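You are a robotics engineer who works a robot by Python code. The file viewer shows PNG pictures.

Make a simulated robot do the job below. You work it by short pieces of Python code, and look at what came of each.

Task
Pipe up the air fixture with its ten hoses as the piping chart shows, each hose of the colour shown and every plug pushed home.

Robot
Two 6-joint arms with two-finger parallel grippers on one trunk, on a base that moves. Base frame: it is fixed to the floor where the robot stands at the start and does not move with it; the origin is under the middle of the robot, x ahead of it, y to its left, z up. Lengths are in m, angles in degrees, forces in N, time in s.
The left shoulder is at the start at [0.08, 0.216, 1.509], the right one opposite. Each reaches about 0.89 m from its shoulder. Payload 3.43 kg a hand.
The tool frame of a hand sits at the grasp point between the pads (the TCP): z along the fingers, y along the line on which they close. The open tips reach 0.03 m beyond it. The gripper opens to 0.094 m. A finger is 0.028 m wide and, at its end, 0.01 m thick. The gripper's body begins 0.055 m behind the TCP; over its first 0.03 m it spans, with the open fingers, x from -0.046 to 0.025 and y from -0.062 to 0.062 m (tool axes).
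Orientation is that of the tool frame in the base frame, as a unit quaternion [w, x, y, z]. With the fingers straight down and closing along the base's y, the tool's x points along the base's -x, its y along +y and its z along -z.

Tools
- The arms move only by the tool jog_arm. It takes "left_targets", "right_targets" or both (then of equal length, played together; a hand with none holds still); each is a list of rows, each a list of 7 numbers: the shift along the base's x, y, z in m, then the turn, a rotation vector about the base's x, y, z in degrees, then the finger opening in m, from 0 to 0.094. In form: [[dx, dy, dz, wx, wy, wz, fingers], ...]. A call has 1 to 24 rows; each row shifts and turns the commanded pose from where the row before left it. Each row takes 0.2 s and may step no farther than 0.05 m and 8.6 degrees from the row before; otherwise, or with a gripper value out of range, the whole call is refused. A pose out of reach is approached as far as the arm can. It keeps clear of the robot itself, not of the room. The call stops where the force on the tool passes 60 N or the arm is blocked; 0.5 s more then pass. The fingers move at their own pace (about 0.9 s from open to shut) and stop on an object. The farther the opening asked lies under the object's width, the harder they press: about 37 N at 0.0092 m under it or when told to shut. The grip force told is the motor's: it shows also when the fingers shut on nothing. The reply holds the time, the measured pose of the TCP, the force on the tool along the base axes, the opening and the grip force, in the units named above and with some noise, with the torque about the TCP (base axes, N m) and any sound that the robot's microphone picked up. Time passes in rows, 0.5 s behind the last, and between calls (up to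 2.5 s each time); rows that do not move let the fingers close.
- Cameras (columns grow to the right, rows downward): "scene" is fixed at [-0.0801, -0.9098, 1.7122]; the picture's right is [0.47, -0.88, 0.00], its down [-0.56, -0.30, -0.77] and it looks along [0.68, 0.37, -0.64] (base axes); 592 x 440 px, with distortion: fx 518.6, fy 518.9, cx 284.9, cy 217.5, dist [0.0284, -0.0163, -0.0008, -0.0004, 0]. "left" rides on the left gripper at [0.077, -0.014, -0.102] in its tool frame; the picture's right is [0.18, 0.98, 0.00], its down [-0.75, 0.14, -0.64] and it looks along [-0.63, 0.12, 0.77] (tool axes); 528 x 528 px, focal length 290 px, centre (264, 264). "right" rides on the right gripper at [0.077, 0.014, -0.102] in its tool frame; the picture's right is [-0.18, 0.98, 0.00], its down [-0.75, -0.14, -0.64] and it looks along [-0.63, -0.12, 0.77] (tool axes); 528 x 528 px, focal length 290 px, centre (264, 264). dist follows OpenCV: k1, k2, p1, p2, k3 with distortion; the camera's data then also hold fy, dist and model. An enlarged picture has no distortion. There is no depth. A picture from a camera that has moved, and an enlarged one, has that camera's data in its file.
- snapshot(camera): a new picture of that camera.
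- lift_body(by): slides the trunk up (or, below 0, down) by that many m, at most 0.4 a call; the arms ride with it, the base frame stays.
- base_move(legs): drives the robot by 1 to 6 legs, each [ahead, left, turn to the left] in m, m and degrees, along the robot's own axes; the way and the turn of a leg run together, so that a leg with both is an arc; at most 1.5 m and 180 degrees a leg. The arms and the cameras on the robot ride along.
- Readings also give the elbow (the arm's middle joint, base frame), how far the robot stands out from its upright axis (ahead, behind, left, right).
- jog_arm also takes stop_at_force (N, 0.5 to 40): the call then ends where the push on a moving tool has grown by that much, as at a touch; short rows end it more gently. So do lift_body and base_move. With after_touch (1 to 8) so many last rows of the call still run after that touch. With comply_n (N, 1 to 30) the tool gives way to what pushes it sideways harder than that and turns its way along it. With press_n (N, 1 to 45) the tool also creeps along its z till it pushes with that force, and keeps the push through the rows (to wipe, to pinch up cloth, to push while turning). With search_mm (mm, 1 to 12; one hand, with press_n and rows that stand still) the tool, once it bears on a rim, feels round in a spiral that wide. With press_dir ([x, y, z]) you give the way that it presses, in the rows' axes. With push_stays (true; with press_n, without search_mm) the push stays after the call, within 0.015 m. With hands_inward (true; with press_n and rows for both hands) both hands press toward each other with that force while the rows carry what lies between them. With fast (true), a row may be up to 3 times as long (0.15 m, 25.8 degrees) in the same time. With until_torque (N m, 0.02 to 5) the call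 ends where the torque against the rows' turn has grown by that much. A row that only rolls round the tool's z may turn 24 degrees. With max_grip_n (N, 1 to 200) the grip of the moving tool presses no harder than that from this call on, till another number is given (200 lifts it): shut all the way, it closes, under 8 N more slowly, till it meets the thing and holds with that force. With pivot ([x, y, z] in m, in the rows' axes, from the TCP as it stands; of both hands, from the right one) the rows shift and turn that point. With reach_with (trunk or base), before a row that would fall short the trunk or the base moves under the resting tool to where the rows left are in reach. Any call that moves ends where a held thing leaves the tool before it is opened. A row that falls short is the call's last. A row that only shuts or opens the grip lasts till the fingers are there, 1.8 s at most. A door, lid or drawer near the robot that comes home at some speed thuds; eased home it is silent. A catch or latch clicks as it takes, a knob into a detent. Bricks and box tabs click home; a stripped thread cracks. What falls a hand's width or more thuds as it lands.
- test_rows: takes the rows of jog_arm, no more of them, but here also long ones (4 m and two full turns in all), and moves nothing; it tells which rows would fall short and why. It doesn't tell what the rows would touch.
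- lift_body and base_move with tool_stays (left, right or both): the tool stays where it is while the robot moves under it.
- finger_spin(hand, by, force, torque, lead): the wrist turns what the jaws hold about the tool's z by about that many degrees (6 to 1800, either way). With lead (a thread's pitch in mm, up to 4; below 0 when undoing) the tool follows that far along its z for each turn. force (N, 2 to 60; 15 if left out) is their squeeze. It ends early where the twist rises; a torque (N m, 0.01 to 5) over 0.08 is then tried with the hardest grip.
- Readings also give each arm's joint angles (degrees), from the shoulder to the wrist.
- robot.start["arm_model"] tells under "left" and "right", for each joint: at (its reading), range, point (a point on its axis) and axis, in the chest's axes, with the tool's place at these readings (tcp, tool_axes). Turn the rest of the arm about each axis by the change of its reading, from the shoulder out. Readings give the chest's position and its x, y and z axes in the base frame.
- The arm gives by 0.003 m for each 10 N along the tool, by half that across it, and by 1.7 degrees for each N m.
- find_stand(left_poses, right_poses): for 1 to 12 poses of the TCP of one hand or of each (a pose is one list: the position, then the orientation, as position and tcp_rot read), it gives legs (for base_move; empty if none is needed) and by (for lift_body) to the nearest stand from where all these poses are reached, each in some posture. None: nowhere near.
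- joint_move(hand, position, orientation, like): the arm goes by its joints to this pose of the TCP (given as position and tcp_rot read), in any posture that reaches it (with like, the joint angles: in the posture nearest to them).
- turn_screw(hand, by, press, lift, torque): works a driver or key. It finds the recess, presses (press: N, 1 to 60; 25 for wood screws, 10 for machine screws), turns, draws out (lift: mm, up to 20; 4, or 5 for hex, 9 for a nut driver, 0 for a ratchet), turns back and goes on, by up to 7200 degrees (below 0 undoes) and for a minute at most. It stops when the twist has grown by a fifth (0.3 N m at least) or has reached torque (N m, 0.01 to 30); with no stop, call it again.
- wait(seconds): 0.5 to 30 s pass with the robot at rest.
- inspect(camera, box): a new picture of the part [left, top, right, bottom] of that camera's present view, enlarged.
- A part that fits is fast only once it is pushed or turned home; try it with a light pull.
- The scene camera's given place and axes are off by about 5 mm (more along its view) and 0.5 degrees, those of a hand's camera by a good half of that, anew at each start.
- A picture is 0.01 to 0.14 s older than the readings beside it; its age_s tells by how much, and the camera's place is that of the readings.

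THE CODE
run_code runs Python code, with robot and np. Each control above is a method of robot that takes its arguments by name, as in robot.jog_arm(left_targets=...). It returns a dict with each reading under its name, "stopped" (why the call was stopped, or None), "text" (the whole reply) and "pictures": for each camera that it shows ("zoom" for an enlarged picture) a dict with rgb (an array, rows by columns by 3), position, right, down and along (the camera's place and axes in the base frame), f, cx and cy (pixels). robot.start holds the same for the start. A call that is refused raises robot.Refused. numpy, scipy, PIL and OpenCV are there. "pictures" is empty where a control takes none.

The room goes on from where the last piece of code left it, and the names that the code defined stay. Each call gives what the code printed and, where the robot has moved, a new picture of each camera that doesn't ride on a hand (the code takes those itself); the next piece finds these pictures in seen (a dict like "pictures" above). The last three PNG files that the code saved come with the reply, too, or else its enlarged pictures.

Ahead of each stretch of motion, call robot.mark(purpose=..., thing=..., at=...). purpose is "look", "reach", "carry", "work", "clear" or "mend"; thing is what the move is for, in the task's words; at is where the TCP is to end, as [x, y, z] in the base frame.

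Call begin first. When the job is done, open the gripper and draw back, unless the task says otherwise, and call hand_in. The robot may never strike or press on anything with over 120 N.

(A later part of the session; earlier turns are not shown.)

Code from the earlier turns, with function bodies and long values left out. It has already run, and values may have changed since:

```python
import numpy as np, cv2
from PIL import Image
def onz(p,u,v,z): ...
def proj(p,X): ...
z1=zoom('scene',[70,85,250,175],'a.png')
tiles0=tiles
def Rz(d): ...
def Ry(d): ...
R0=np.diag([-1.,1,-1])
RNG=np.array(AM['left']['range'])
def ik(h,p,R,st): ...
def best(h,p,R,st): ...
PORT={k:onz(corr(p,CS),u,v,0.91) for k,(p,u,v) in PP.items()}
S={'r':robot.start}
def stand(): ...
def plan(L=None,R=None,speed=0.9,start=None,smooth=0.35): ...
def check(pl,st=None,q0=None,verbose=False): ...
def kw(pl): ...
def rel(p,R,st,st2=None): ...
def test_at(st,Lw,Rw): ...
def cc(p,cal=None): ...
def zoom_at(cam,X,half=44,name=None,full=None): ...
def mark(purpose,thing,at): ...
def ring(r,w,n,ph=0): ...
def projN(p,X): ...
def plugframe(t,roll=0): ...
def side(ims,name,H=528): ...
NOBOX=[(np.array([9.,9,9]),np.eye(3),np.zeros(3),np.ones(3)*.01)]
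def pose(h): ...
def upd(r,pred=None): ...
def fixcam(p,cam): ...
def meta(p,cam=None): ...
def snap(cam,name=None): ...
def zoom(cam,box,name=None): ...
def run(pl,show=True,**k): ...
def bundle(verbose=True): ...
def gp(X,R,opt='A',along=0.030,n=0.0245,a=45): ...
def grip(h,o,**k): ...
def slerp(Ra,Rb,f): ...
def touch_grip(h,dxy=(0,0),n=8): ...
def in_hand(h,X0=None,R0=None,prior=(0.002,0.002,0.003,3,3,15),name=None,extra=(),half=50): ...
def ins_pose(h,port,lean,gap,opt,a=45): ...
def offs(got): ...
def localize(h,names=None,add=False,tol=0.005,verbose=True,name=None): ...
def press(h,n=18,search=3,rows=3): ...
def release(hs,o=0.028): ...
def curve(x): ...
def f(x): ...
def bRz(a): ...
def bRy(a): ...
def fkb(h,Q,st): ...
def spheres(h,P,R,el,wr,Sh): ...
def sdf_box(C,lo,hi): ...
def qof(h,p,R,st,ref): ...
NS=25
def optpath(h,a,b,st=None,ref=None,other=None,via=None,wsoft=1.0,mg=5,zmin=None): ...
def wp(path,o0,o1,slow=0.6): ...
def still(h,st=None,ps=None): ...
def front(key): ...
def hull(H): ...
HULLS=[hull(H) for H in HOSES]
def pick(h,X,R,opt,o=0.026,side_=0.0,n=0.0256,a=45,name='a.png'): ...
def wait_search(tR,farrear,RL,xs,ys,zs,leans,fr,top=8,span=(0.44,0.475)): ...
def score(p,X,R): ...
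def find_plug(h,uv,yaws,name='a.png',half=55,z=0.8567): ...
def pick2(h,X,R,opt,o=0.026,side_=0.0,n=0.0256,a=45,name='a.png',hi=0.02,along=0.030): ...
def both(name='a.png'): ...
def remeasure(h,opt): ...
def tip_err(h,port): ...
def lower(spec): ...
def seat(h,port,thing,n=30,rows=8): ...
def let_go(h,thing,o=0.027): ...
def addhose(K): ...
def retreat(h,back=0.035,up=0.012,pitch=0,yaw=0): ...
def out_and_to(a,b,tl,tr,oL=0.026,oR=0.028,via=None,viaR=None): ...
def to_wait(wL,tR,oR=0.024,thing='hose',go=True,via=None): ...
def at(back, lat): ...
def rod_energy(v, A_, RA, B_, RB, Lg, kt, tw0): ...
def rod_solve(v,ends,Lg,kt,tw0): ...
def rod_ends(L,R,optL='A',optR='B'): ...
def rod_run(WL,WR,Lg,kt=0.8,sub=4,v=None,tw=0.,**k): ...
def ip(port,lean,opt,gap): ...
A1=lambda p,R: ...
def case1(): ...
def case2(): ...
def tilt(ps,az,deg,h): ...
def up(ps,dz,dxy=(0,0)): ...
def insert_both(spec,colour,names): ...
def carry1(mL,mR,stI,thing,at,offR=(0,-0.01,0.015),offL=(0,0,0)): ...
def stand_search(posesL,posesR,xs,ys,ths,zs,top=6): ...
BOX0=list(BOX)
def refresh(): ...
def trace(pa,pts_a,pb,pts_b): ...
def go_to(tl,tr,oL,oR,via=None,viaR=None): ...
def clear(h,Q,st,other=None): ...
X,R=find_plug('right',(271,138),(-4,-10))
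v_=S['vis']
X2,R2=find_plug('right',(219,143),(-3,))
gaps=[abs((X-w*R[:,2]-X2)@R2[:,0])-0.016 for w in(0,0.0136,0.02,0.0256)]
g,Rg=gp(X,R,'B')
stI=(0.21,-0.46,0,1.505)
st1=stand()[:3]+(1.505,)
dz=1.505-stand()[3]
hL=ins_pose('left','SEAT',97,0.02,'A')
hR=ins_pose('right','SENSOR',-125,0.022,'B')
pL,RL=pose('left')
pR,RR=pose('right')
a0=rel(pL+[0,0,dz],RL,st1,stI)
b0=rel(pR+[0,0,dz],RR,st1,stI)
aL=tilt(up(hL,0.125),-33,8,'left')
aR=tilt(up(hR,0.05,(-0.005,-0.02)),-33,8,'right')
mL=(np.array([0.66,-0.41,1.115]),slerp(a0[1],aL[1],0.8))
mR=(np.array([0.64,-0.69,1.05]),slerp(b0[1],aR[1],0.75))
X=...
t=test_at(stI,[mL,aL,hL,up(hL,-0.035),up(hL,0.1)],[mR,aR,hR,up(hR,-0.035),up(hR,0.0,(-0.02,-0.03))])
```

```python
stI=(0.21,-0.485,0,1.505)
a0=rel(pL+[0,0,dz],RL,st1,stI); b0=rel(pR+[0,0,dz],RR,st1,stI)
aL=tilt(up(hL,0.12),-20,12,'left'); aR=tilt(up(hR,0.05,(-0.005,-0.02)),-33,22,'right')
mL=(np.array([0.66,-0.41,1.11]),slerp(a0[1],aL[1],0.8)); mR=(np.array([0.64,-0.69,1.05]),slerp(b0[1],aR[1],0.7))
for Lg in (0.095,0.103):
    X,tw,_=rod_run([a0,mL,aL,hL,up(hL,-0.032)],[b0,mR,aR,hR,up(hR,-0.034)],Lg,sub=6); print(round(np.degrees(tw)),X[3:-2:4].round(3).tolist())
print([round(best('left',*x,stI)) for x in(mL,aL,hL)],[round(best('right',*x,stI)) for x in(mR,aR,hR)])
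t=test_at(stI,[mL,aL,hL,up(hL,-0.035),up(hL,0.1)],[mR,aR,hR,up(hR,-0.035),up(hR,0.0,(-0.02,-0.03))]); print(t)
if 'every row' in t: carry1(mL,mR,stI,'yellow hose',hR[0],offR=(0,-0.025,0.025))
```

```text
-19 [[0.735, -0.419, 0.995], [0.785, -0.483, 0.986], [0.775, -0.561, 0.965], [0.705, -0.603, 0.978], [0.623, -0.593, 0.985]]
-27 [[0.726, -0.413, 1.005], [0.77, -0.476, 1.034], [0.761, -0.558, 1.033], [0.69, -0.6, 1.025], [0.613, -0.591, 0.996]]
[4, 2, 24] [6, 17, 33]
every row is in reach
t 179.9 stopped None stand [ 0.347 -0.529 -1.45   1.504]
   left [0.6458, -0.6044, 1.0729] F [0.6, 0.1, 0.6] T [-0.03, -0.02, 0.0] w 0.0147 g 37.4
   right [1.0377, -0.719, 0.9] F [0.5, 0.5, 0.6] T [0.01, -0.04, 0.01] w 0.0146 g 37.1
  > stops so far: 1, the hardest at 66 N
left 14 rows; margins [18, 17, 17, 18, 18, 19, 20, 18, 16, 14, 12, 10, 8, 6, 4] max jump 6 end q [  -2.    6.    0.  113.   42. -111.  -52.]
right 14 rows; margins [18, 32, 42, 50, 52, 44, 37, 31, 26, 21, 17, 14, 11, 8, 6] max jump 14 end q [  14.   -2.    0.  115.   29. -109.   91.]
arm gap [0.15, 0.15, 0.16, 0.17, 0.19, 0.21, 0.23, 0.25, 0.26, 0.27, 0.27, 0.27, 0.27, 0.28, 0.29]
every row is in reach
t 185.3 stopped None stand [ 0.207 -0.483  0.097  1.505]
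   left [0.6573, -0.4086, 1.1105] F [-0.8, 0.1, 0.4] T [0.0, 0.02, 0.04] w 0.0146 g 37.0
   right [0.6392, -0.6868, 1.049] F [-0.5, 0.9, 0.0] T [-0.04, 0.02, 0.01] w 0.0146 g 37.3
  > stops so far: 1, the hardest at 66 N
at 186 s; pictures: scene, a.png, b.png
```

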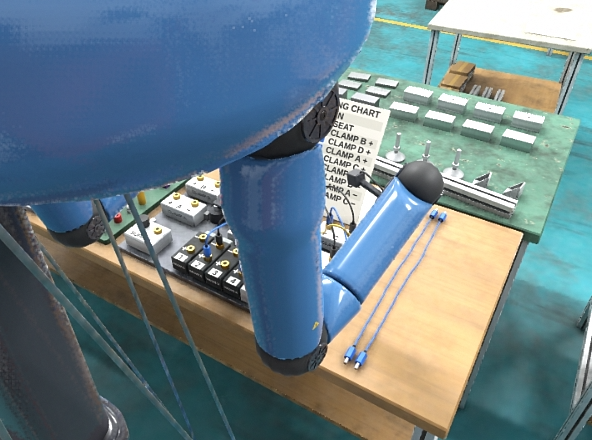

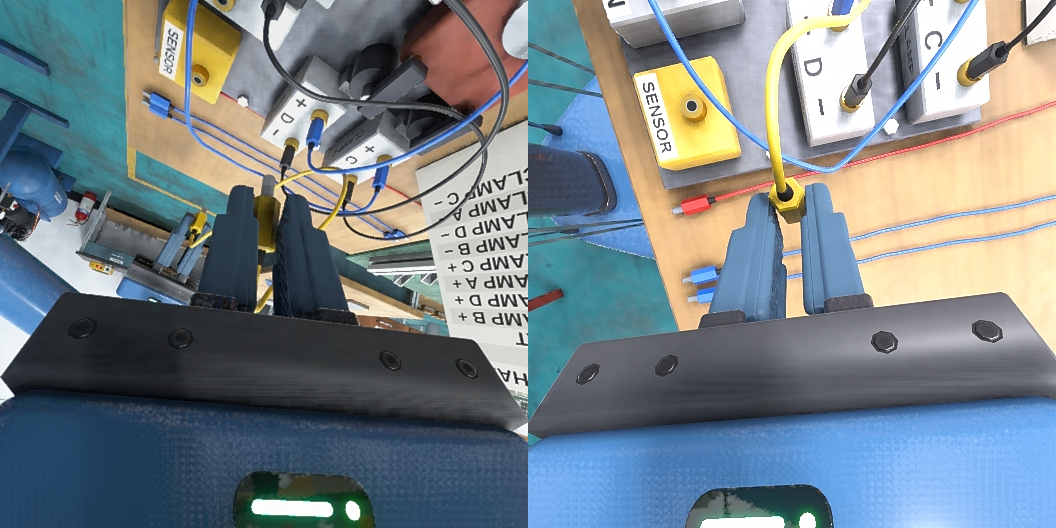

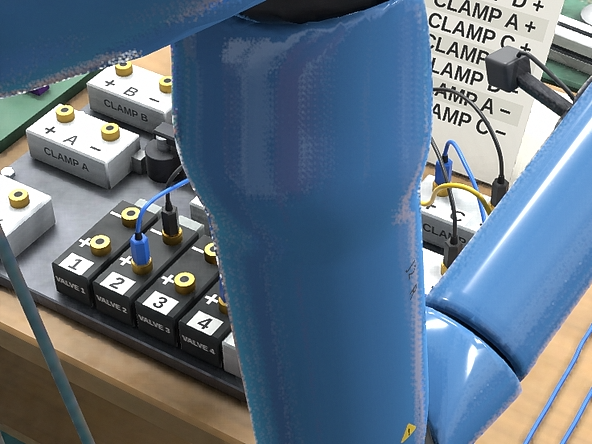

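```python
va=snap('left'); aL=up(hL,0.115,(-0.002,0.012)); aR=tilt(up(hR,0.03,(-0.008,-0.015)),-33,10,'right')
pl=plan(L=[aL+(0,)],R=[aR+(0,)]); check(pl); t=robot.test_rows(**kw(pl))['text']; print(t)
if 'every row' in t:
    r=run(pl); vb,b=both(); Image.fromarray(cv2.resize(np.hstack([va['rgb'][:264],vb['rgb'][:264]]),None,fx=1.5,fy=1.5)).save('b.png'); print(proj(cc(vb),PORT['SEAT']))
```

```text
left 6 rows; margins [5, 6, 6, 7, 8, 8, 9] max jump 4 end q [   7.    9.    0.  103.   47. -106.  -74.]
right 6 rows; margins [6, 9, 12, 16, 20, 24, 29] max jump 5 end q [ 13. -21.   0. 116.  45. -86. 117.]
arm gap [0.28, 0.28, 0.28, 0.29, 0.29, 0.29, 0.3]
every row is in reach
t 188.2 stopped None stand [ 0.208 -0.484  0.092  1.505]
   left [0.6981, -0.3581, 1.0914] F [-0.5, -0.2, 0.4] T [0.02, 0.03, 0.01] w 0.0146 g 36.8
   right [0.5669, -0.6175, 1.0059] F [-0.2, -0.4, -0.4] T [0.02, 0.04, -0.02] w 0.0146 g 36.3
  > left joints allow a turn about the tool's z of: [90.0, -240.0]
  > right joints allow a turn about the tool's z of: [50.0, -280.0]
  > stops so far: 1, the hardest at 66 N
   est left [ 0.698  -0.359   1.0908] err [-0.6  1.2 -0. ] [-0.17  0.04  0.1 ]
   est right [ 0.5685 -0.6169  1.0056] err [-1. -0.  1.] [0.08 0.03 0.01]
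[297.91798115 -21.89475054]
at 188 s; pictures: scene, a.png, b.png
```

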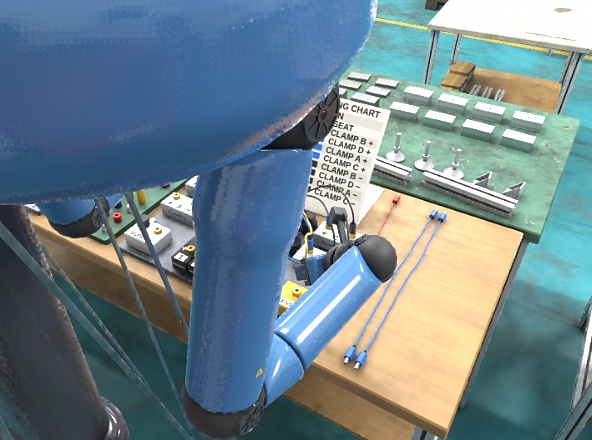

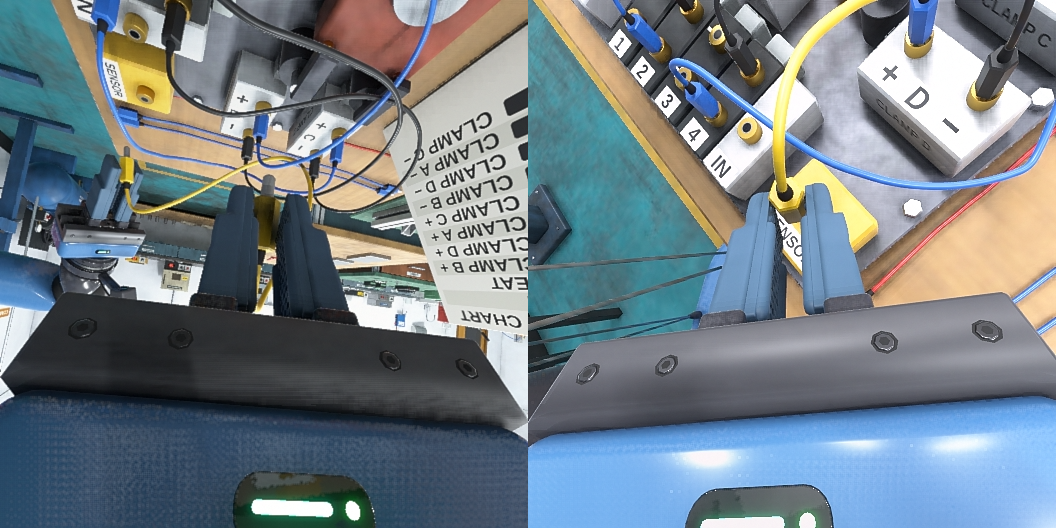

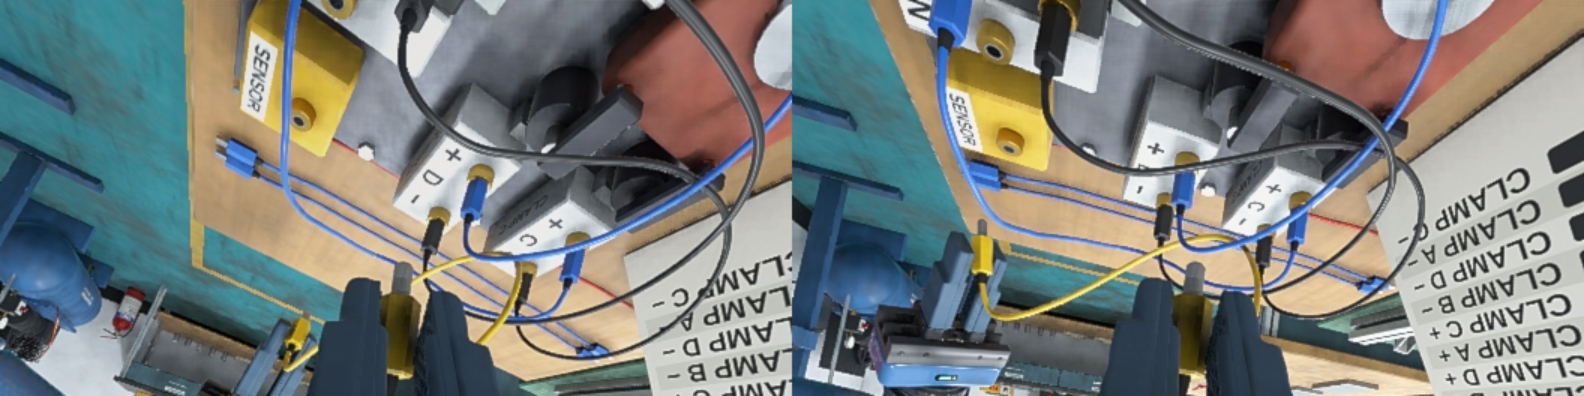

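```python
T=trace(va,[(445,3),(470,25),(495,57),(505,95),(495,128)],vb,[(222,0),(270,27),(330,50),(380,75),(398,100),(396,130),(375,162)])
p=zoom('left',[200,0,420,120],'a.png'); print(p['rgb'].shape,p['f'],p['cx'],p['cy'])
T2=trace(va,[(520,72),(480,108),(440,136)],vb,[(434,0),(425,35),(400,80),(370,112),(330,147)])
```

```text
(445, 3) [ 0.6956 -0.3744  0.975 ] 0.0002
(470, 25) [ 0.7123 -0.3739  0.9759] 0.0001
(495, 57) [ 0.7368 -0.3772  0.9744] 0.0002
(505, 95) [ 0.7668 -0.3898  0.9683] 0.0002
(495, 128) [ 0.7919 -0.4101  0.9636] 0.0
(528, 528, 3) 695.6 153.6 633.6
(520, 72) [ 0.8049 -0.4057  0.9082] 0.0001
(480, 108) [ 0.8186 -0.4426  0.9038] 0.0001
(440, 136) [ 0.8198 -0.4802  0.9086] 0.0
at 188 s; pictures: a.png
```

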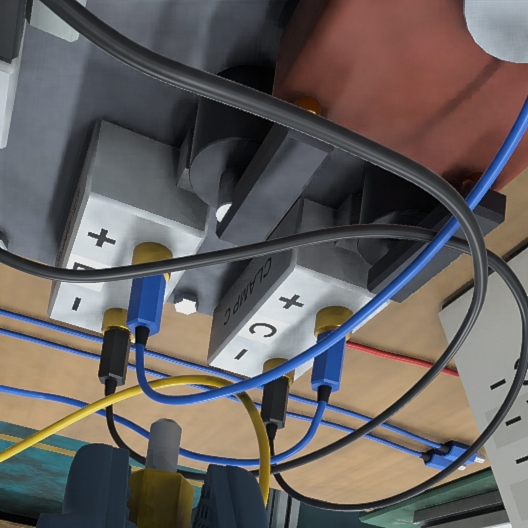

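```python
pl=plan(L=[up(hL,0.08,(0,-0.007))+(0,),up(hL,0.015,(0,-0.007))+(0,0.6),hL+(0,0.3)],R=[up(hR,0.02,(-0.005,-0.01))+(0,),up(hR,0.005)+(0,),hR+(0,)],smooth=0.15); check(pl); t=robot.test_rows(**kw(pl))['text']; print(t)
if 'every row' in t:
    r=run(pl); both()
    remeasure('left','A'); v_=S['vis']; remeasure('right','B'); side(v_+S['vis'],'b.png')
```

```text
left 5 rows; margins [9, 13, 17, 20, 23, 24] max jump 4 end q [  6.   7.   0.  84.  45. -91. -88.]
right 5 rows; margins [29, 30, 30, 31, 33, 33] max jump 8 end q [  5. -24.   0. 114.  41. -69. 112.]
arm gap [0.3, 0.28, 0.27, 0.26, 0.26, 0.26]
every row is in reach
t 190.2 stopped None stand [ 0.208 -0.484  0.092  1.505]
   left [0.7014, -0.3739, 0.9777] F [0.1, 0.2, -1.1] T [0.02, 0.03, -0.02] w 0.0146 g 37.4
   right [0.5722, -0.5983, 0.9751] F [0.7, -0.6, -0.1] T [0.0, 0.01, 0.02] w 0.0146 g 36.9
  > left joints allow a turn about the tool's z of: [80.0, -260.0]
  > right joints allow a turn about the tool's z of: [60.0, -280.0]
  > stops so far: 1, the hardest at 66 N
   est left [ 0.7008 -0.3727  0.9765] err [ 0.2 -0.5  0.7] [-0.11  0.07  0.1 ]
   est right [ 0.5733 -0.5992  0.9751] err [-0.1 -0.   0.1] [-0.07  0.01  0.1 ]
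localize left [-0.8 -1.2  0.7] [-0.03  0.07  0.02] {'3+': 0.4}
fit [ 0.7029 -0.4003  0.9463] axis [-0.008 -0.001 -1.   ] shift(plug axes) [0.2 0.  0.1] [-0.1  0.3  0.1] sd [0.06 0.32 0.11] [0.8 0.2 0.8] inl [(126, 0.76)] 
in tool left [0.0031 0.0001 0.0407] axis [0.708 0.006 0.707] u [ 0.   -1.    0.01]
localize right [-1.4 -0.1 -0.2] [-0.03  0.02  0.06] {'3-': 0.3, 'IN': 0.1}
fit [ 0.586  -0.5791  0.9468] axis [ 0.    -0.007 -1.   ] shift(plug axes) [ 0.1  0.1 -0. ] [-0.2  0.2 -0.7] sd [0.1  0.13 0.47] [0.3 0.2 0.7] inl [(90, 0.96)] 
in tool right [-0.0026  0.      0.0373] axis [-0.712  0.009  0.702] u [0.02 1.   0.01]
at 190 s; pictures: scene, a.png, b.png
```

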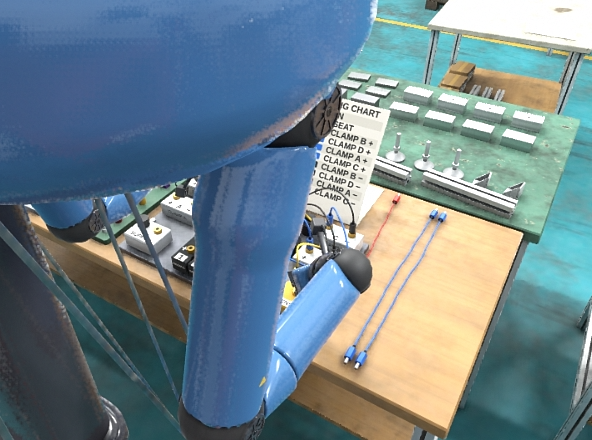

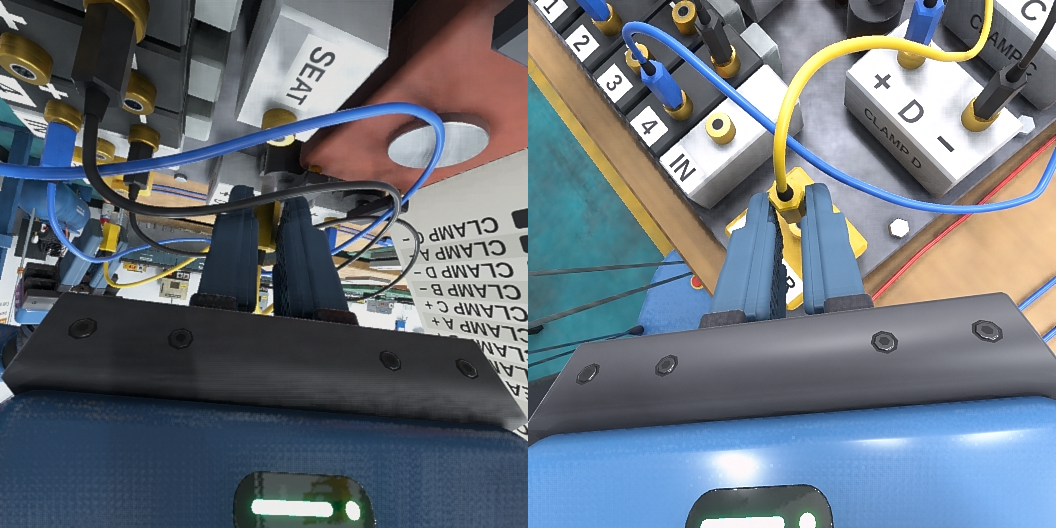

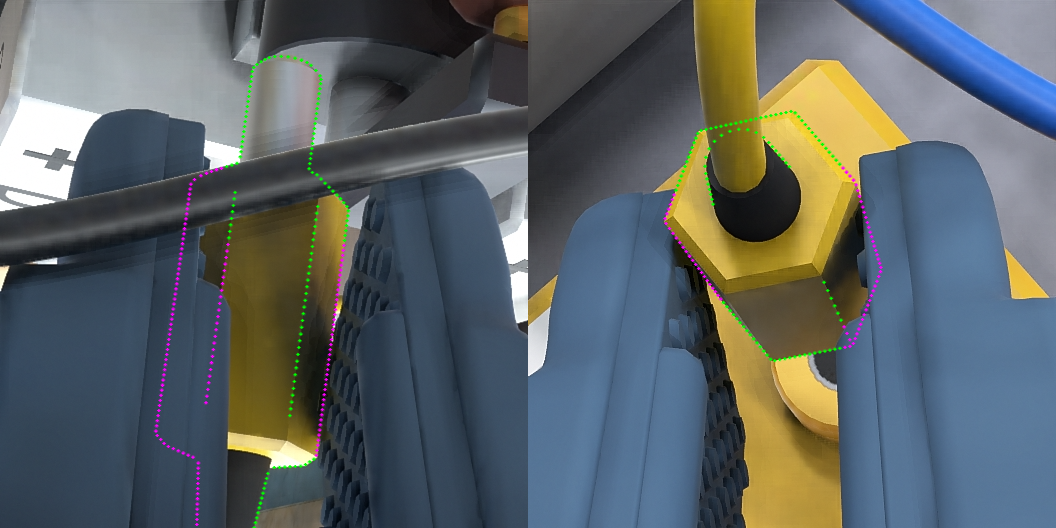

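```python
def show_port(h,k,half=35):
    p=zoom_at(h,PORT[k],half=half)
    if p is None: return np.zeros((528,528,3),np.uint8)
    im=p['rgb'].copy(); c=cc(p)
    for r_,dz in((0.0042,0),(0.0088,-0.0005),(0.0088,-0.009)):
        for u,v in projN(c,PORT[k]+ring(r_,dz,30)): cv2.circle(im,(int(u),int(v)),1,(0,255,0),-1)
    return im
side([show_port('left','SEAT',44),show_port('left','3-',44),show_port('right','SENSOR',44)],'a.png')
```

```text
at 190 s; pictures: a.png
```

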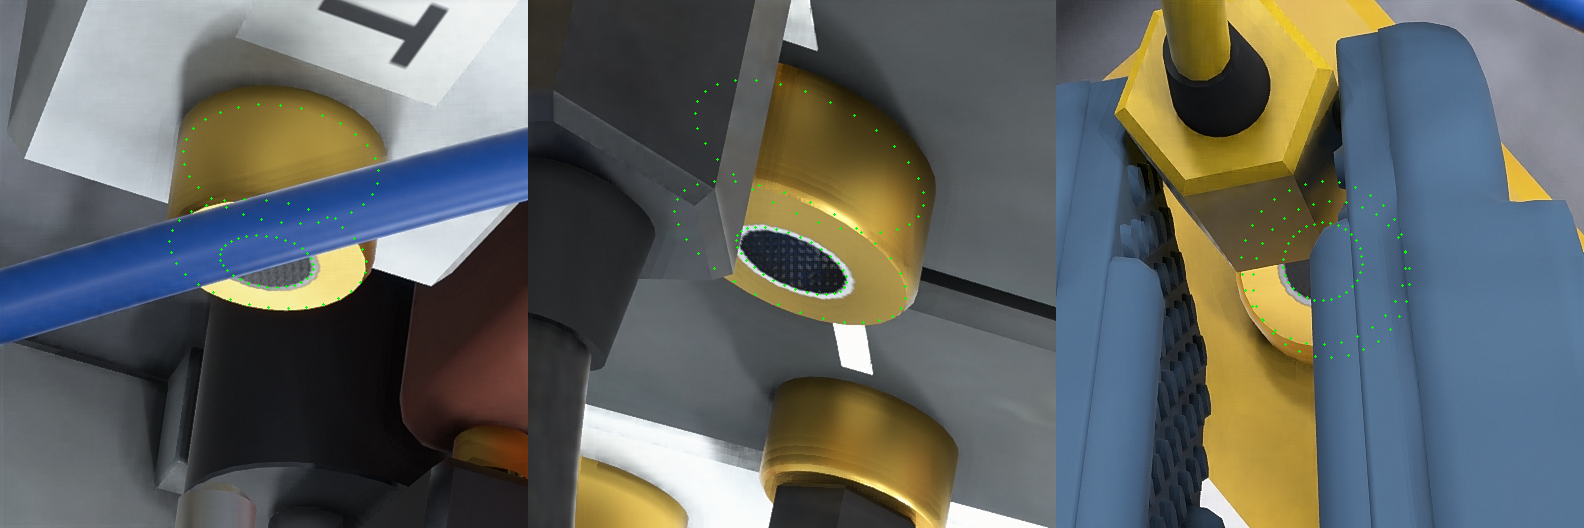

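```python
print(insert_both({'left':('SEAT',97,'A'),'right':('SENSOR',-125,'B')},'yellow',{'left':'SEAT','right':'SENSOR'})); a,b=both()
```

```text
t 191.2 stopped None stand [ 0.208 -0.484  0.092  1.505]
   left [0.7024, -0.372, 0.9579] F [0.0, -0.5, -0.2] T [-0.03, 0.0, 0.01] w 0.0146 g 36.7
   right [0.5743, -0.5995, 0.9549] F [-0.1, -0.5, 0.0] T [0.03, 0.01, 0.01] w 0.0146 g 36.5
  > left joints allow a turn about the tool's z of: [80.0, -260.0]
  > right joints allow a turn about the tool's z of: [60.0, -280.0]
  > stops so far: 1, the hardest at 66 N
   est left [ 0.7008 -0.372   0.9575] err [ 0.2  0.1 -0.3] [ 0.07 -0.05 -0.14]
   est right [ 0.5739 -0.5993  0.955 ] err [0.5 0.  0.2] [-0.    0.09 -0.09]
left no ports seen
tip err [0.2 0.1 1.7]
t 193.2 stopped None stand [ 0.206 -0.487  0.086  1.504]
   left [0.702, -0.3719, 0.9429] F [-3.3, -2.5, 28.5] T [-0.74, 0.01, -0.1] w 0.0147 g 37.0
   right [0.5722, -0.5996, 0.9557] F [0.3, -0.5, -0.7] T [0.01, -0.02, 0.01] w 0.0146 g 37.3
  > left joints allow a turn about the tool's z of: [70.0, -260.0]
  > heard: snap
  > stops so far: 1, the hardest at 66 N
front-port [ 1.4 -1.  -1. ] SNAP
t 194.4 stopped None stand [ 0.21  -0.485  0.092  1.505]
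   left [0.6995, -0.3707, 0.9411] F [0.7, -0.8, 0.5] T [0.01, 0.02, 0.02] w 0.0273 g 0.0
   right [0.5751, -0.6002, 0.9534] F [0.5, -0.1, 1.0] T [0.01, 0.01, 0.01] w 0.0146 g 36.8
  > left joints allow a turn about the tool's z of: [80.0, -260.0]
  > stops so far: 1, the hardest at 66 N
localize right [-1.5  0.  -0. ] [-0.    0.01  0.03] {'IN': 0.2}
tip err [-0.  -0.7  1.9]
t 196.8 stopped None stand [ 0.206 -0.485  0.092  1.506]
   left [0.6992, -0.3697, 0.943] F [0.9, -0.8, -0.6] T [-0.01, 0.02, 0.02] w 0.0273 g 0.0
   right [0.5743, -0.5985, 0.9379] F [-2.4, -1.7, 28.5] T [0.46, -0.32, 0.05] w 0.0147 g 36.8
  > right joints allow a turn about the tool's z of: [60.0, -270.0]
  > heard: snap
  > stops so far: 1, the hardest at 66 N
front-port [ 2.3  1.3 -2.1] SNAP
t 198.1 stopped None stand [ 0.21  -0.485  0.092  1.506]
   left [0.7012, -0.3704, 0.9409] F [1.0, 0.2, 0.6] T [-0.01, -0.01, 0.01] w 0.0273 g 0.0
   right [0.5731, -0.6015, 0.9389] F [-0.2, -0.3, -0.2] T [-0.03, -0.02, -0.01] w 0.0274 g 0.1
  > right joints allow a turn about the tool's z of: [60.0, -270.0]
  > stops so far: 1, the hardest at 66 N
True
at 198 s; pictures: scene, a.png
```

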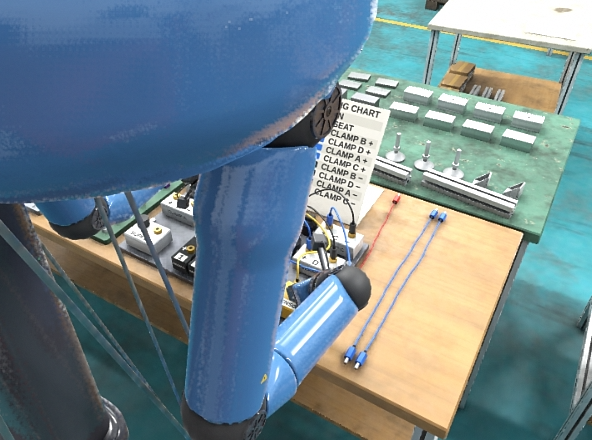

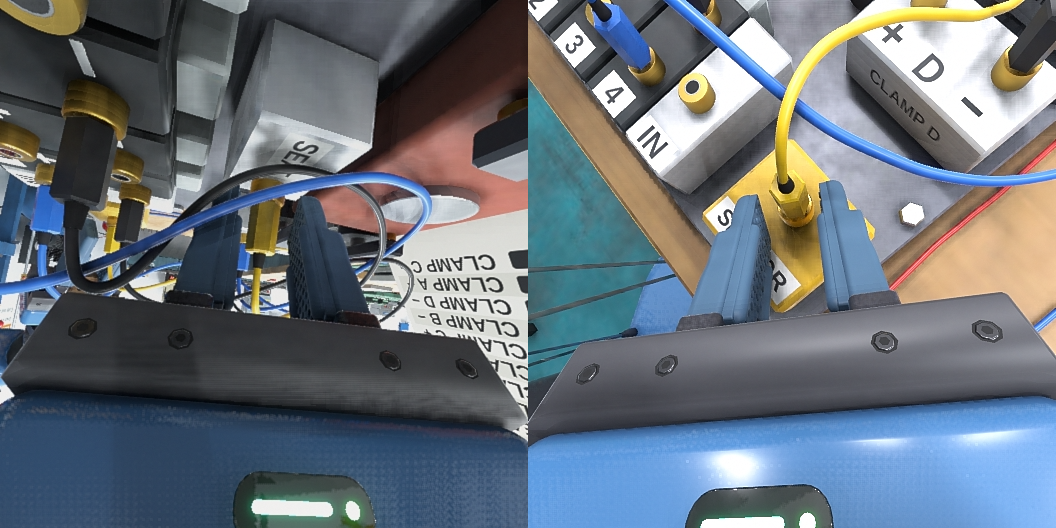

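```python
bundle(1); refresh()
z1['boxes']=NOBOX; c=cc(z1)
for nm,uv,z in[('k3 right body',(431,274),.857),('k3 right tip',(450,282),.857),('k3 left body',(68,137),.857),('k3 left tip',(52,131),.857),('k4 hose',(520,274),.852),('k4 hose',(400,238),.852),('k4 hose',(222,180),.852),('k4 left?',(140,146),.86),('k3 hose',(222,200),.852),('k3 hose',(330,241),.852),
 ('plate corner',(289,238),.862),('plate corner front',(150,328),.862),('tray corner',(78,156),.875),('tray corner foot',(66,182),.85),('green edge',(0,72),.85),('green edge',(525,247),.85),('chart foot',(499,388),.85)]:
    print(nm,onz(c,*uv,z).round(3))
for t in tiles0: t['cam']='scene'
Image.fromarray(cv2.resize(z1['rgb'][100:330,20:560],None,fx=2.2,fy=2.2,interpolation=cv2.INTER_CUBIC)).save('a.png')
```

```text
scene [ 2.5  1.9 -2.4] [ 0.21 -0.44 -0.04]
left [-0.8  0.9  5.4] [ 0.17 -0.04  0.24]
right [0.2 0.3 7.9] [-0.12 -0.22  0.01]
finger [ 0.0132 -0.0149  0.0293  0.0009] 4+ [ 0.5823 -0.4506  0.9122] [0.3 0.3 0.3] plug z 0.8565
rms 0.31 worst [('b1n', 'scene', 0.7), ('x5', 'scene', 0.7), ('k2n', 'scene', 0.7), ('x5', 'left', 0.6), ('x4', 'scene', 0.6)]
k3 right body [ 1.036 -0.013  0.857]
k3 right tip [ 1.033 -0.037  0.857]
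k3 left body [1.082 0.496 0.857]
k3 left tip [1.085 0.521 0.857]
k4 hose [ 1.083 -0.082  0.852]
k4 hose [1.084 0.059 0.852]
k4 hose [1.093 0.292 0.852]
k4 left? [1.099 0.408 0.86 ]
k3 hose [1.06  0.264 0.852]
k3 hose [1.046 0.116 0.852]
plate corner [1.019 0.143 0.862]
plate corner front [0.833 0.151 0.862]
tray corner [1.031 0.426 0.875]
tray corner foot [1.015 0.435 0.85 ]
green edge [1.176 0.695 0.85 ]
green edge [ 1.13  -0.057  0.85 ]
chart foot [ 0.917 -0.168  0.85 ]
at 198 s; pictures: a.png
```

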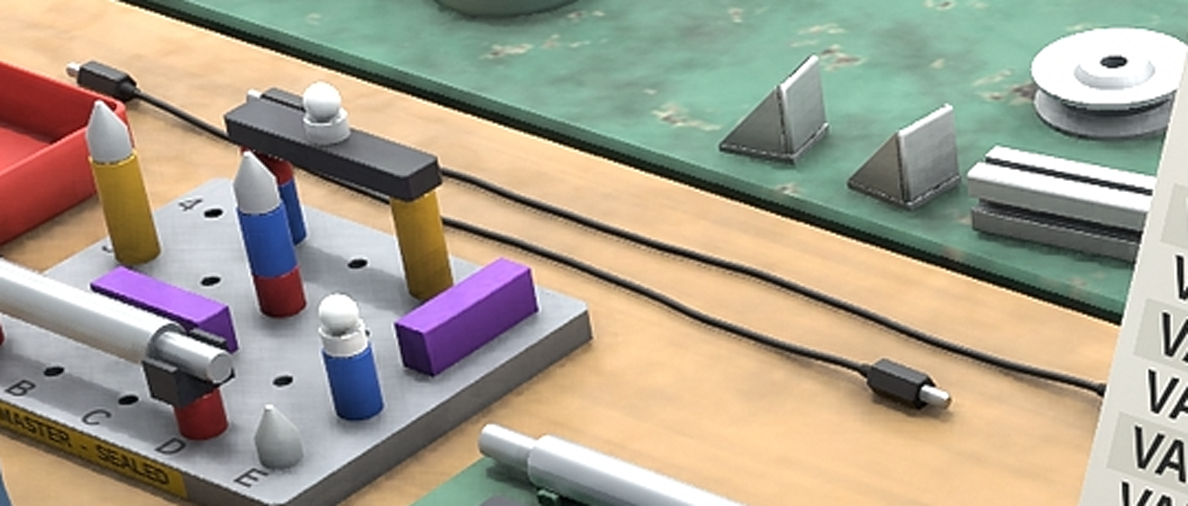

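```python
def mk(center,tipdir):
    t=np.array(tipdir,float); t/=np.linalg.norm(t); return np.array(center)+0.0137*t,plugframe(t)
K={'k3l':mk([1.082,0.496,0.8567],[0.09,1,0]),'k3r':mk([1.036,-0.013,0.8567],[-0.1,-1,0]),'k4l':mk([1.102,0.40,0.8567],[0.05,1,0]),'k4r':mk([1.08,-0.11,0.8567],[-0.05,-1,0])}
BOX0[:]=[([0.46,-0.98,0.7],[2.0,1.5,0.85]),([0.53,-0.63,0.85],[0.87,-0.12,0.913]),([0.90,-0.60,0.85],[1.1,-0.155,0.95]),([0.935,-0.60,0.85],[1.06,-0.155,1.03]),([0.97,-0.60,0.85],[1.04,-0.155,1.11]),
     ([0.55,-0.09,0.85],[0.9,0.12,0.915]),([0.83,0.14,0.85],[1.01,0.385,0.945]),([1.15,-1.0,0.85],[1.6,1.0,0.90]),([0.8,0.42,0.85],[1.035,0.7,0.878]),([0.5,0.42,0.85],[0.8,0.8,0.96])]; refresh()
def stand_ok(x,y,th):
    if y>-0.1: return x<=0.401
    return np.hypot(x-0.524,min(0,-0.88-y) if y>-0.88 else 0)>=0.36 and x<=(0.37 if abs(th)<=10 else 0.32)
for k in('k3','k4'):
    a=gp(*K[k+'l'],n=0.0256); b=gp(*K[k+'r'],n=0.0256); print(k)
    o=stand_search([a],[b],(0.39,),np.arange(0.05,0.35,0.03),range(-10,6,5),np.arange(1.32,1.14,-0.02),top=0)
    res_=[]
    for m,st,ms in o:
        if m<7: continue
        cl=[clear(h,ik(h,*ps,st)[0][0][None],st)[2][0,9:].min() for h,ps in(('left',a),('right',b))]; res_.append((min(cl),m,st,cl))
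    for r_ in sorted(res_,key=lambda t:-t[0])[:5]: print(np.round(r_[3],3),round(r_[1]),np.round(r_[2],2),ik('left',*a,r_[2])[0][0].round(),ik('right',*b,r_[2])[0][0].round())
```

```text
k3
[0.052 0.044] 12 [0.39 0.2  0.   1.3 ] [ -8.  46.   0.  42. -45. -90. -87.] [ -16.   47.    0.   41.  -43. -103.  -73.]
[0.05  0.044] 12 [ 0.39  0.26 -5.    1.3 ] [ -8.  44.   0.  47. -45. -96. -85.] [-15.  49.   0.  36. -43. -98. -75.]
[0.052 0.044] 12 [0.39 0.23 0.   1.3 ] [-10.  48.   0.  39. -45. -91. -84.] [ -13.   44.    0.   45.  -43. -103.  -76.]
[0.052 0.044] 7 [0.39 0.11 5.   1.3 ] [ -5.  51.   0.  32. -45. -81. -89.] [ -19.   50.    0.   33.  -40. -106.  -64.]
[0.05  0.044] 16 [ 0.39  0.32 -5.    1.28] [-13.  48.   0.  43. -44. -99. -81.] [-10.  46.   0.  47. -45. -99. -84.]
k4
[0.051 0.092] 8 [ 0.39  0.23 -5.    1.24] [ -13.   56.    0.   34.  -44. -100.  -79.] [ -9.  56.   0.  33. -45. -94. -85.]
[0.049 0.086] 12 [0.39 0.14 0.   1.24] [-11.  55.   0.  36. -45. -96. -85.] [ -12.   53.    0.   39.  -44. -102.  -81.]
[0.046 0.094] 9 [0.39 0.11 0.   1.24] [ -8.  53.   0.  40. -45. -95. -88.] [ -14.   56.    0.   34.  -44. -102.  -77.]
[0.046 0.058] 11 [0.39 0.17 0.   1.22] [-13.  56.   0.  36. -45. -99. -84.] [  -9.   51.    0.   46.  -45. -104.  -87.]
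[0.044 0.08 ] 11 [ 0.39  0.23 -5.    1.22] [ -13.   55.    0.   39.  -45. -104.  -82.] [ -9.  55.   0.  38. -45. -97. -88.]
at 198 s; pictures: none, as the robot has not moved
```

```python
pL,RL=pose('left'); pR,RR=pose('right')
a1=(pL+[0,0.018,0.035],RL); a2=(pL+[0,0.025,0.10],RL); a3=(pL+[0.01,0.03,0.175],Ry(-16)@RL)
b1=retreat('right',0.035,0.01); b2=(pR+[-0.015,-0.04,0.10],Rz(8)@RR); b3=(pR+[0.02,-0.04,0.18],slerp(RR,Ry(-50)@R0,0.3))
pl=plan(L=[a1+(0.027,0.5),a2+(0.027,0.7),a3+(0.027,)],R=[b1+(0.027,0.5),b2+(0.027,0.7),b3+(0.027,)]); check(pl); t=robot.test_rows(**kw(pl))['text']; print(t)
if 'every row' in t:
    mark('clear','yellow hose',a3[0]); r=run(pl); both()
```

```text
left 9 rows; margins [29, 25, 21, 17, 15, 14, 14, 14, 15, 15] max jump 5 end q [  11.    5.    0.  110.   49. -100.  -85.]
right 9 rows; margins [41, 36, 31, 27, 23, 19, 16, 13, 10, 8] max jump 8 end q [   4.  -15.    0.  139.   23. -100.   93.]
arm gap [0.26, 0.29, 0.3, 0.32, 0.32, 0.33, 0.33, 0.32, 0.32, 0.32]
every row is in reach
t 200.3 stopped None stand [ 0.208 -0.486  0.092  1.506]
   left [0.7103, -0.3418, 1.1165] F [-0.2, -0.1, -0.4] T [-0.01, 0.01, -0.01] w 0.0273 g 0.1
   right [0.5931, -0.6408, 1.1173] F [0.5, 0.3, 0.5] T [0.0, 0.03, -0.03] w 0.0274 g 0.1
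  > left joints allow a turn about the tool's z of: [80.0, -250.0]
  > right joints allow a turn about the tool's z of: [80.0, -260.0]
  > stops so far: 1, the hardest at 66 N
   est left [ 0.7107 -0.3413  1.1152] err [ 0.3 -0.8  0.1] [ 0.1  -0.25  0.05]
   est right [ 0.5932 -0.6408  1.1183] err [-0.   0.1 -0.5] [ 0.04 -0.06 -0.13]
at 200 s; pictures: scene, a.png
```

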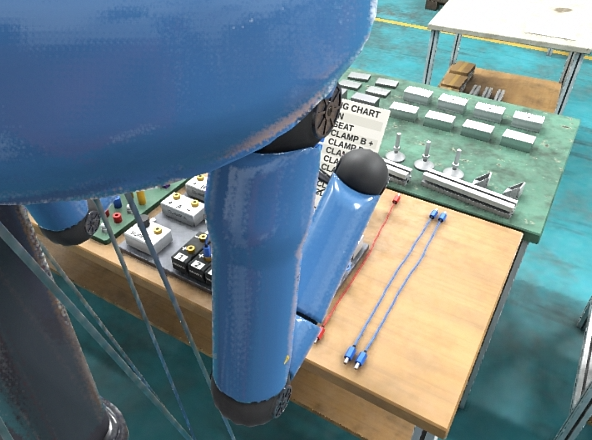

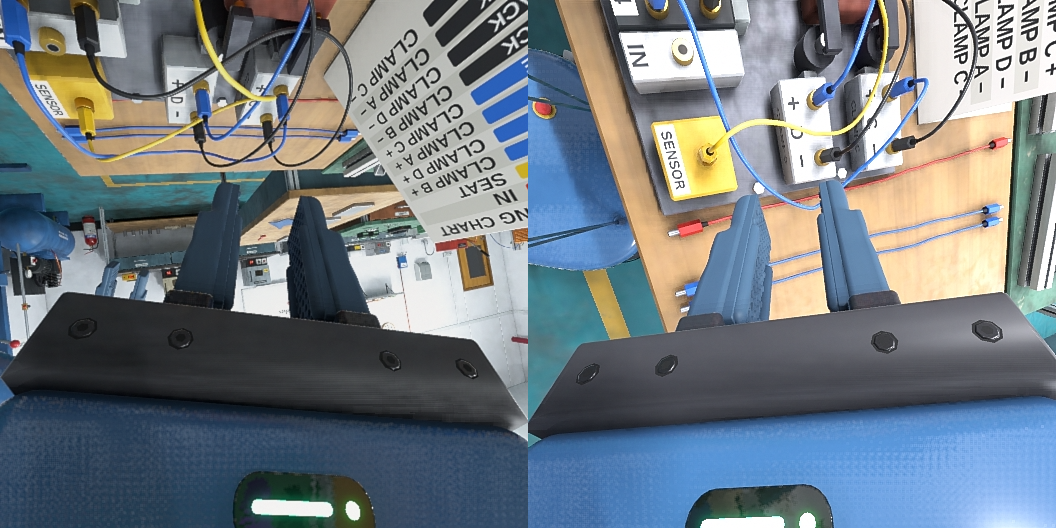

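```python
import inspect as _i
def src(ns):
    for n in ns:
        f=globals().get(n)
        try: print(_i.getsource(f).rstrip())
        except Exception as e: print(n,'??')
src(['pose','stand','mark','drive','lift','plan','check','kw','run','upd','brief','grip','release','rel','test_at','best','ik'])
```

```text
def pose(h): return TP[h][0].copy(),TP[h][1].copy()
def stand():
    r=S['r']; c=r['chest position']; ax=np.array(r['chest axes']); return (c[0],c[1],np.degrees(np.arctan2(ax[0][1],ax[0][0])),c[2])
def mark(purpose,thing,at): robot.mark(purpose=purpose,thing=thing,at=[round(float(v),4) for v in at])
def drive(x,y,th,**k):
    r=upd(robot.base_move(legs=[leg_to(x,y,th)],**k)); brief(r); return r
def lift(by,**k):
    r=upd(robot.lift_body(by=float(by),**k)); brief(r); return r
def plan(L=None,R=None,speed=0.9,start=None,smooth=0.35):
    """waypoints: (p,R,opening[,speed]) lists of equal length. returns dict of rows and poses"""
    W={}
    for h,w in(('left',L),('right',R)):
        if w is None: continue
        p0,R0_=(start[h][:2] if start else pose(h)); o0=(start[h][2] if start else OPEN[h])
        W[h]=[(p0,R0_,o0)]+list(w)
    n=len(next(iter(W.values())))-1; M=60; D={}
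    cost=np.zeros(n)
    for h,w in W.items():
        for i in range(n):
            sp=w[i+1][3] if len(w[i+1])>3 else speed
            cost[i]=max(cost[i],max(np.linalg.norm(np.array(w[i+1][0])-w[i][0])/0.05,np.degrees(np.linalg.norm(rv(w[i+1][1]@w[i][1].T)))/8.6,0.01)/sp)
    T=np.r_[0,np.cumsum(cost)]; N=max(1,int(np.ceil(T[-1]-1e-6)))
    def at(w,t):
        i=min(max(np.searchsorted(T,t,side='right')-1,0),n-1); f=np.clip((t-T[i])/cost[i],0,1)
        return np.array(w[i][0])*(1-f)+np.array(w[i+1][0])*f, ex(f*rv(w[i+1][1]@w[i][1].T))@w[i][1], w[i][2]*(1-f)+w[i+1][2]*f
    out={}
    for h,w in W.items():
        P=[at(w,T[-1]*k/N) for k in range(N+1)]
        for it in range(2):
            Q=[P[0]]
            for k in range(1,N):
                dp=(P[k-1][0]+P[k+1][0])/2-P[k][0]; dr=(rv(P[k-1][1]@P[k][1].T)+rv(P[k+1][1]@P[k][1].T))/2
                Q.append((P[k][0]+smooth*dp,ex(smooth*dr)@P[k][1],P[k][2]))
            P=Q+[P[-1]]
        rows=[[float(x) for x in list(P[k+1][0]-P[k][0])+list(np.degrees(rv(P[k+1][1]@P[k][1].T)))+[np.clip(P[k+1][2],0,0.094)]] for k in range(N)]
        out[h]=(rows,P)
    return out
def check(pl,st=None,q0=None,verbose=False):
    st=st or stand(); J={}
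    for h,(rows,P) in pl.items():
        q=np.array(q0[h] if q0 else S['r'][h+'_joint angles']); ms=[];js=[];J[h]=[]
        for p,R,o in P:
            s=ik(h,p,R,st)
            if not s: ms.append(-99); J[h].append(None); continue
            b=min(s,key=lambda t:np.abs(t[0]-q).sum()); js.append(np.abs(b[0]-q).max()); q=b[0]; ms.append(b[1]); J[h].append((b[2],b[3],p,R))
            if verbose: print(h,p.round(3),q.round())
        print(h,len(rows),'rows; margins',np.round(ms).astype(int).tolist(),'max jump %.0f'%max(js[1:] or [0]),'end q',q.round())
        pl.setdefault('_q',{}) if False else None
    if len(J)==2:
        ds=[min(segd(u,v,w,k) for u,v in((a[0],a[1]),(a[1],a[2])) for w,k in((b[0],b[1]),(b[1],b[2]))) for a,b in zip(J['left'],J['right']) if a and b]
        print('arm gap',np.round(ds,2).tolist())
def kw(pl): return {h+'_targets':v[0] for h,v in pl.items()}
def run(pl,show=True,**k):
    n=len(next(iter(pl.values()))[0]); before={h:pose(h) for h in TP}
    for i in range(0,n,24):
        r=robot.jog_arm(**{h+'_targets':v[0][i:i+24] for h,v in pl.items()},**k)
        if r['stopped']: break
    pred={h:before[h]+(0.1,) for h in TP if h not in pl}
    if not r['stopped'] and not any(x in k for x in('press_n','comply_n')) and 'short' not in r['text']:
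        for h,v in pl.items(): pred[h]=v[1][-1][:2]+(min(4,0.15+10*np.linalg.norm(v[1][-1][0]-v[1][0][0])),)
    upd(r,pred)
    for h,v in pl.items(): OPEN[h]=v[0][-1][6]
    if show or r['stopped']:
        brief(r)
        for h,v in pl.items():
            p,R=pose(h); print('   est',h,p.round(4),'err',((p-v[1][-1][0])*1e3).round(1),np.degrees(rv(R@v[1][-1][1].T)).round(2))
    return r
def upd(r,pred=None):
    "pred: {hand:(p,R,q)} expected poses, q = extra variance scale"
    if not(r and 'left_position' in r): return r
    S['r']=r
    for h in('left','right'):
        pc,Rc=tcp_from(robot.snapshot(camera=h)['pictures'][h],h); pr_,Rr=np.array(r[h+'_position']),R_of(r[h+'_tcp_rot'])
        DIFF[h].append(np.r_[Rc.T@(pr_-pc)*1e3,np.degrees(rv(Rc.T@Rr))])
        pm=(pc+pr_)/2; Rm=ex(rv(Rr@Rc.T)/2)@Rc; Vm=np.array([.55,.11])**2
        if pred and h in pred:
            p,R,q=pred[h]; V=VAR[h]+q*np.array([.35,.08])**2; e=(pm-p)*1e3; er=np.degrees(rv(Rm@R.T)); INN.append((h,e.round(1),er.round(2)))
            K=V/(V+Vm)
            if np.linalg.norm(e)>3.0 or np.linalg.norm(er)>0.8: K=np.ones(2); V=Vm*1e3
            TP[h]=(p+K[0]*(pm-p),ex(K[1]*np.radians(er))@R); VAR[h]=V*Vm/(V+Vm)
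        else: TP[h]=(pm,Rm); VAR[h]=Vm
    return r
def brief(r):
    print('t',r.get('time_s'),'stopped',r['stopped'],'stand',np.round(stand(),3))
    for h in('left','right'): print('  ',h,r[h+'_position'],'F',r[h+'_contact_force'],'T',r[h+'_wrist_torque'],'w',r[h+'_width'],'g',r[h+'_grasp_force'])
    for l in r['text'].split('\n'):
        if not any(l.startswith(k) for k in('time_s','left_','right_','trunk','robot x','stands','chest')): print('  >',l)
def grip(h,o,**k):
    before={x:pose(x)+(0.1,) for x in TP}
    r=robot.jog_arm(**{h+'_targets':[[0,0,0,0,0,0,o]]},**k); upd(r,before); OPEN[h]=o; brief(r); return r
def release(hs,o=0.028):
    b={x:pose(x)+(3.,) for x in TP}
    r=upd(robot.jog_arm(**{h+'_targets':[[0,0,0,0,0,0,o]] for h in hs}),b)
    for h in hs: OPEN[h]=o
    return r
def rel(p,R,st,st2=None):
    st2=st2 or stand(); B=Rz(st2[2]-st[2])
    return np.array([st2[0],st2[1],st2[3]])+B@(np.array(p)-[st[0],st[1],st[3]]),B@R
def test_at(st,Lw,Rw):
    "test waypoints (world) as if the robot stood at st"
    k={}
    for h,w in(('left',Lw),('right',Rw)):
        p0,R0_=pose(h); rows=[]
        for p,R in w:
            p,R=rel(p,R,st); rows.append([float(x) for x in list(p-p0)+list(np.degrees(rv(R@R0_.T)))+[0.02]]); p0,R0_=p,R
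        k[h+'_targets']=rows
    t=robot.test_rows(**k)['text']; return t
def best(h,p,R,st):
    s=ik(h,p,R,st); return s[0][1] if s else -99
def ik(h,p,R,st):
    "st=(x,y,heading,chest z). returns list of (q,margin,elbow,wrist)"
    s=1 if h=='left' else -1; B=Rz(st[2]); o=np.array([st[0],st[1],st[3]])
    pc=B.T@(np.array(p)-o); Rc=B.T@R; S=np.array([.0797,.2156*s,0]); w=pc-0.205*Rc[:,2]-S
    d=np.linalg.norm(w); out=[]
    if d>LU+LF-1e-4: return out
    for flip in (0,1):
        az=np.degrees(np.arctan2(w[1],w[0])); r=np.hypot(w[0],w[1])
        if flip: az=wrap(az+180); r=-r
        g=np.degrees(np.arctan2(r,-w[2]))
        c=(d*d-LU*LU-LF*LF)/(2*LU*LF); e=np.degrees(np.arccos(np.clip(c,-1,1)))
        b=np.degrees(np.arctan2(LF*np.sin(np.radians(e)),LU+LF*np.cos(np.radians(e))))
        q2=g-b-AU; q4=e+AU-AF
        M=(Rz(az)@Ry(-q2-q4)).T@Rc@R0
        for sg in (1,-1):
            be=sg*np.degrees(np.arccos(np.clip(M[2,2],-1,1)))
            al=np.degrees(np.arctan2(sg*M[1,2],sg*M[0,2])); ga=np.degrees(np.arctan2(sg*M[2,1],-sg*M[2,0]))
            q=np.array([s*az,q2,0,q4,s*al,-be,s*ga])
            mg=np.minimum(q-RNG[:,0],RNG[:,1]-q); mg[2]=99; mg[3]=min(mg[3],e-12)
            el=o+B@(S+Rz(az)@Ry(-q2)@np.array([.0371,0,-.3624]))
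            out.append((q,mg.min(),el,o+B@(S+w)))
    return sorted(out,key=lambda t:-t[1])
at 200 s; pictures: none, as the robot has not moved
```

```python
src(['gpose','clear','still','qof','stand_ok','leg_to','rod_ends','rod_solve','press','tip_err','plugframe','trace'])
print({k:(v[0].round(4),v[1][:,2].round(3)) if isinstance(v,tuple) else v for k,v in K.items()} if isinstance(K,dict) else K)
print(BOX0); print(RNG); print(len(HULLS), NS)
snap('scene','s.png'); both('a.png')
```

```text
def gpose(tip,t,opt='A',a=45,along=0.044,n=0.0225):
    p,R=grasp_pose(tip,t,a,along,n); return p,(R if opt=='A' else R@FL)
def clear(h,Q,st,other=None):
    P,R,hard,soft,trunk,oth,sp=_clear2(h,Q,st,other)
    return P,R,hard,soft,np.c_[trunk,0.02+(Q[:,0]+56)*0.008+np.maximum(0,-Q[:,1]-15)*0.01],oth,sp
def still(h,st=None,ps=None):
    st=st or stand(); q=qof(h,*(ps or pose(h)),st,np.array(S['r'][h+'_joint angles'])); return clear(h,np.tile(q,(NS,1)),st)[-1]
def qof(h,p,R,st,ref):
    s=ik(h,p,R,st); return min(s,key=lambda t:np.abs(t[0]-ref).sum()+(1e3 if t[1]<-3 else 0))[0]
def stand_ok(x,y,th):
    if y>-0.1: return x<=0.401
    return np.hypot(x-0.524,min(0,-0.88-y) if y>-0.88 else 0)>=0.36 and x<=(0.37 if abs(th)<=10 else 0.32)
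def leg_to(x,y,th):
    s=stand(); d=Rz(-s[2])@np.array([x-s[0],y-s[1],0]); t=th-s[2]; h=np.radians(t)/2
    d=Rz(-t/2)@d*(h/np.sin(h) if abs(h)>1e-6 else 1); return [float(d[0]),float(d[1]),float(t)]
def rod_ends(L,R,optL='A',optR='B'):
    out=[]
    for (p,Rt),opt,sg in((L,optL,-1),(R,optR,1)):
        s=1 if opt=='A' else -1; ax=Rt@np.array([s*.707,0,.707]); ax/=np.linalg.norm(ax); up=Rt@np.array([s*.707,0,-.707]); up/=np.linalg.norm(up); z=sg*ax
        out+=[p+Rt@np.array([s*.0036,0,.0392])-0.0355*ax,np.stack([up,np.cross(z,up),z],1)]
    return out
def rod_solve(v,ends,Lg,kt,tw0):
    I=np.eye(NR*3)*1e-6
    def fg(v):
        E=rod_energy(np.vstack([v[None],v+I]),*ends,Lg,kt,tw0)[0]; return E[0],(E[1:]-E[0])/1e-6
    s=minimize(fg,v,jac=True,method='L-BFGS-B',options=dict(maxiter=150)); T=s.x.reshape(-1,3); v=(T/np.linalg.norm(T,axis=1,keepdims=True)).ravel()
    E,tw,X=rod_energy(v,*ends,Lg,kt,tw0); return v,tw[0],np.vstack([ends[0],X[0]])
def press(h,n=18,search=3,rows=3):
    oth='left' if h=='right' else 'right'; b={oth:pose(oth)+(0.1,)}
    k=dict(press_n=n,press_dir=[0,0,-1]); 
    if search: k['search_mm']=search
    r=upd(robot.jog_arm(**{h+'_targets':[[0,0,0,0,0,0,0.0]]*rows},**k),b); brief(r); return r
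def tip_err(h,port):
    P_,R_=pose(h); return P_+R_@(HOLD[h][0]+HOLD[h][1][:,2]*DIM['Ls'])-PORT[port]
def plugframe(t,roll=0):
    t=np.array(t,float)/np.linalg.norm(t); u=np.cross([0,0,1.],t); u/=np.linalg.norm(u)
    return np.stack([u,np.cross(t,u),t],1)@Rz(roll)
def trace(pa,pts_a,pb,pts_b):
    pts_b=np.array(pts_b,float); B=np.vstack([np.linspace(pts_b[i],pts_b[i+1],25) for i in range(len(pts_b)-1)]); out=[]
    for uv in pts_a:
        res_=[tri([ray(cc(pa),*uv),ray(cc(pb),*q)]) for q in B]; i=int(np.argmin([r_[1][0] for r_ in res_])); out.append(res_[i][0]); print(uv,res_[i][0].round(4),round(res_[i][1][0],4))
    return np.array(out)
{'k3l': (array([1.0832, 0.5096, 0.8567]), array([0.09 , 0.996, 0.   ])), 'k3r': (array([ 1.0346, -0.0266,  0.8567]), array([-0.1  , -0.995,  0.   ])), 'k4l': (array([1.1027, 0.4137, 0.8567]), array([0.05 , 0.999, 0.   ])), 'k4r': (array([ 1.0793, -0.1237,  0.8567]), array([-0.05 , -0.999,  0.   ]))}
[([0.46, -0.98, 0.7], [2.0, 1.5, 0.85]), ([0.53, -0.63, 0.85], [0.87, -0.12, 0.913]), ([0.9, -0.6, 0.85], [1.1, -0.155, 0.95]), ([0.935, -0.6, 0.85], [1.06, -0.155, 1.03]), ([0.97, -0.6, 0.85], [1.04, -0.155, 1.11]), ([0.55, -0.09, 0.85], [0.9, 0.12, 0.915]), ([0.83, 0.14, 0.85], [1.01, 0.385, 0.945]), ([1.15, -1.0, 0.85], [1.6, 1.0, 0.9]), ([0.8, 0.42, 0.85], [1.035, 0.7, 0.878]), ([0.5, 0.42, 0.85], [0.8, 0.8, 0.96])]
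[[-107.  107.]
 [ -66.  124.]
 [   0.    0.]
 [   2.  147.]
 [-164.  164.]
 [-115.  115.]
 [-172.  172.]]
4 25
at 200 s; pictures: s.png, a.png
```

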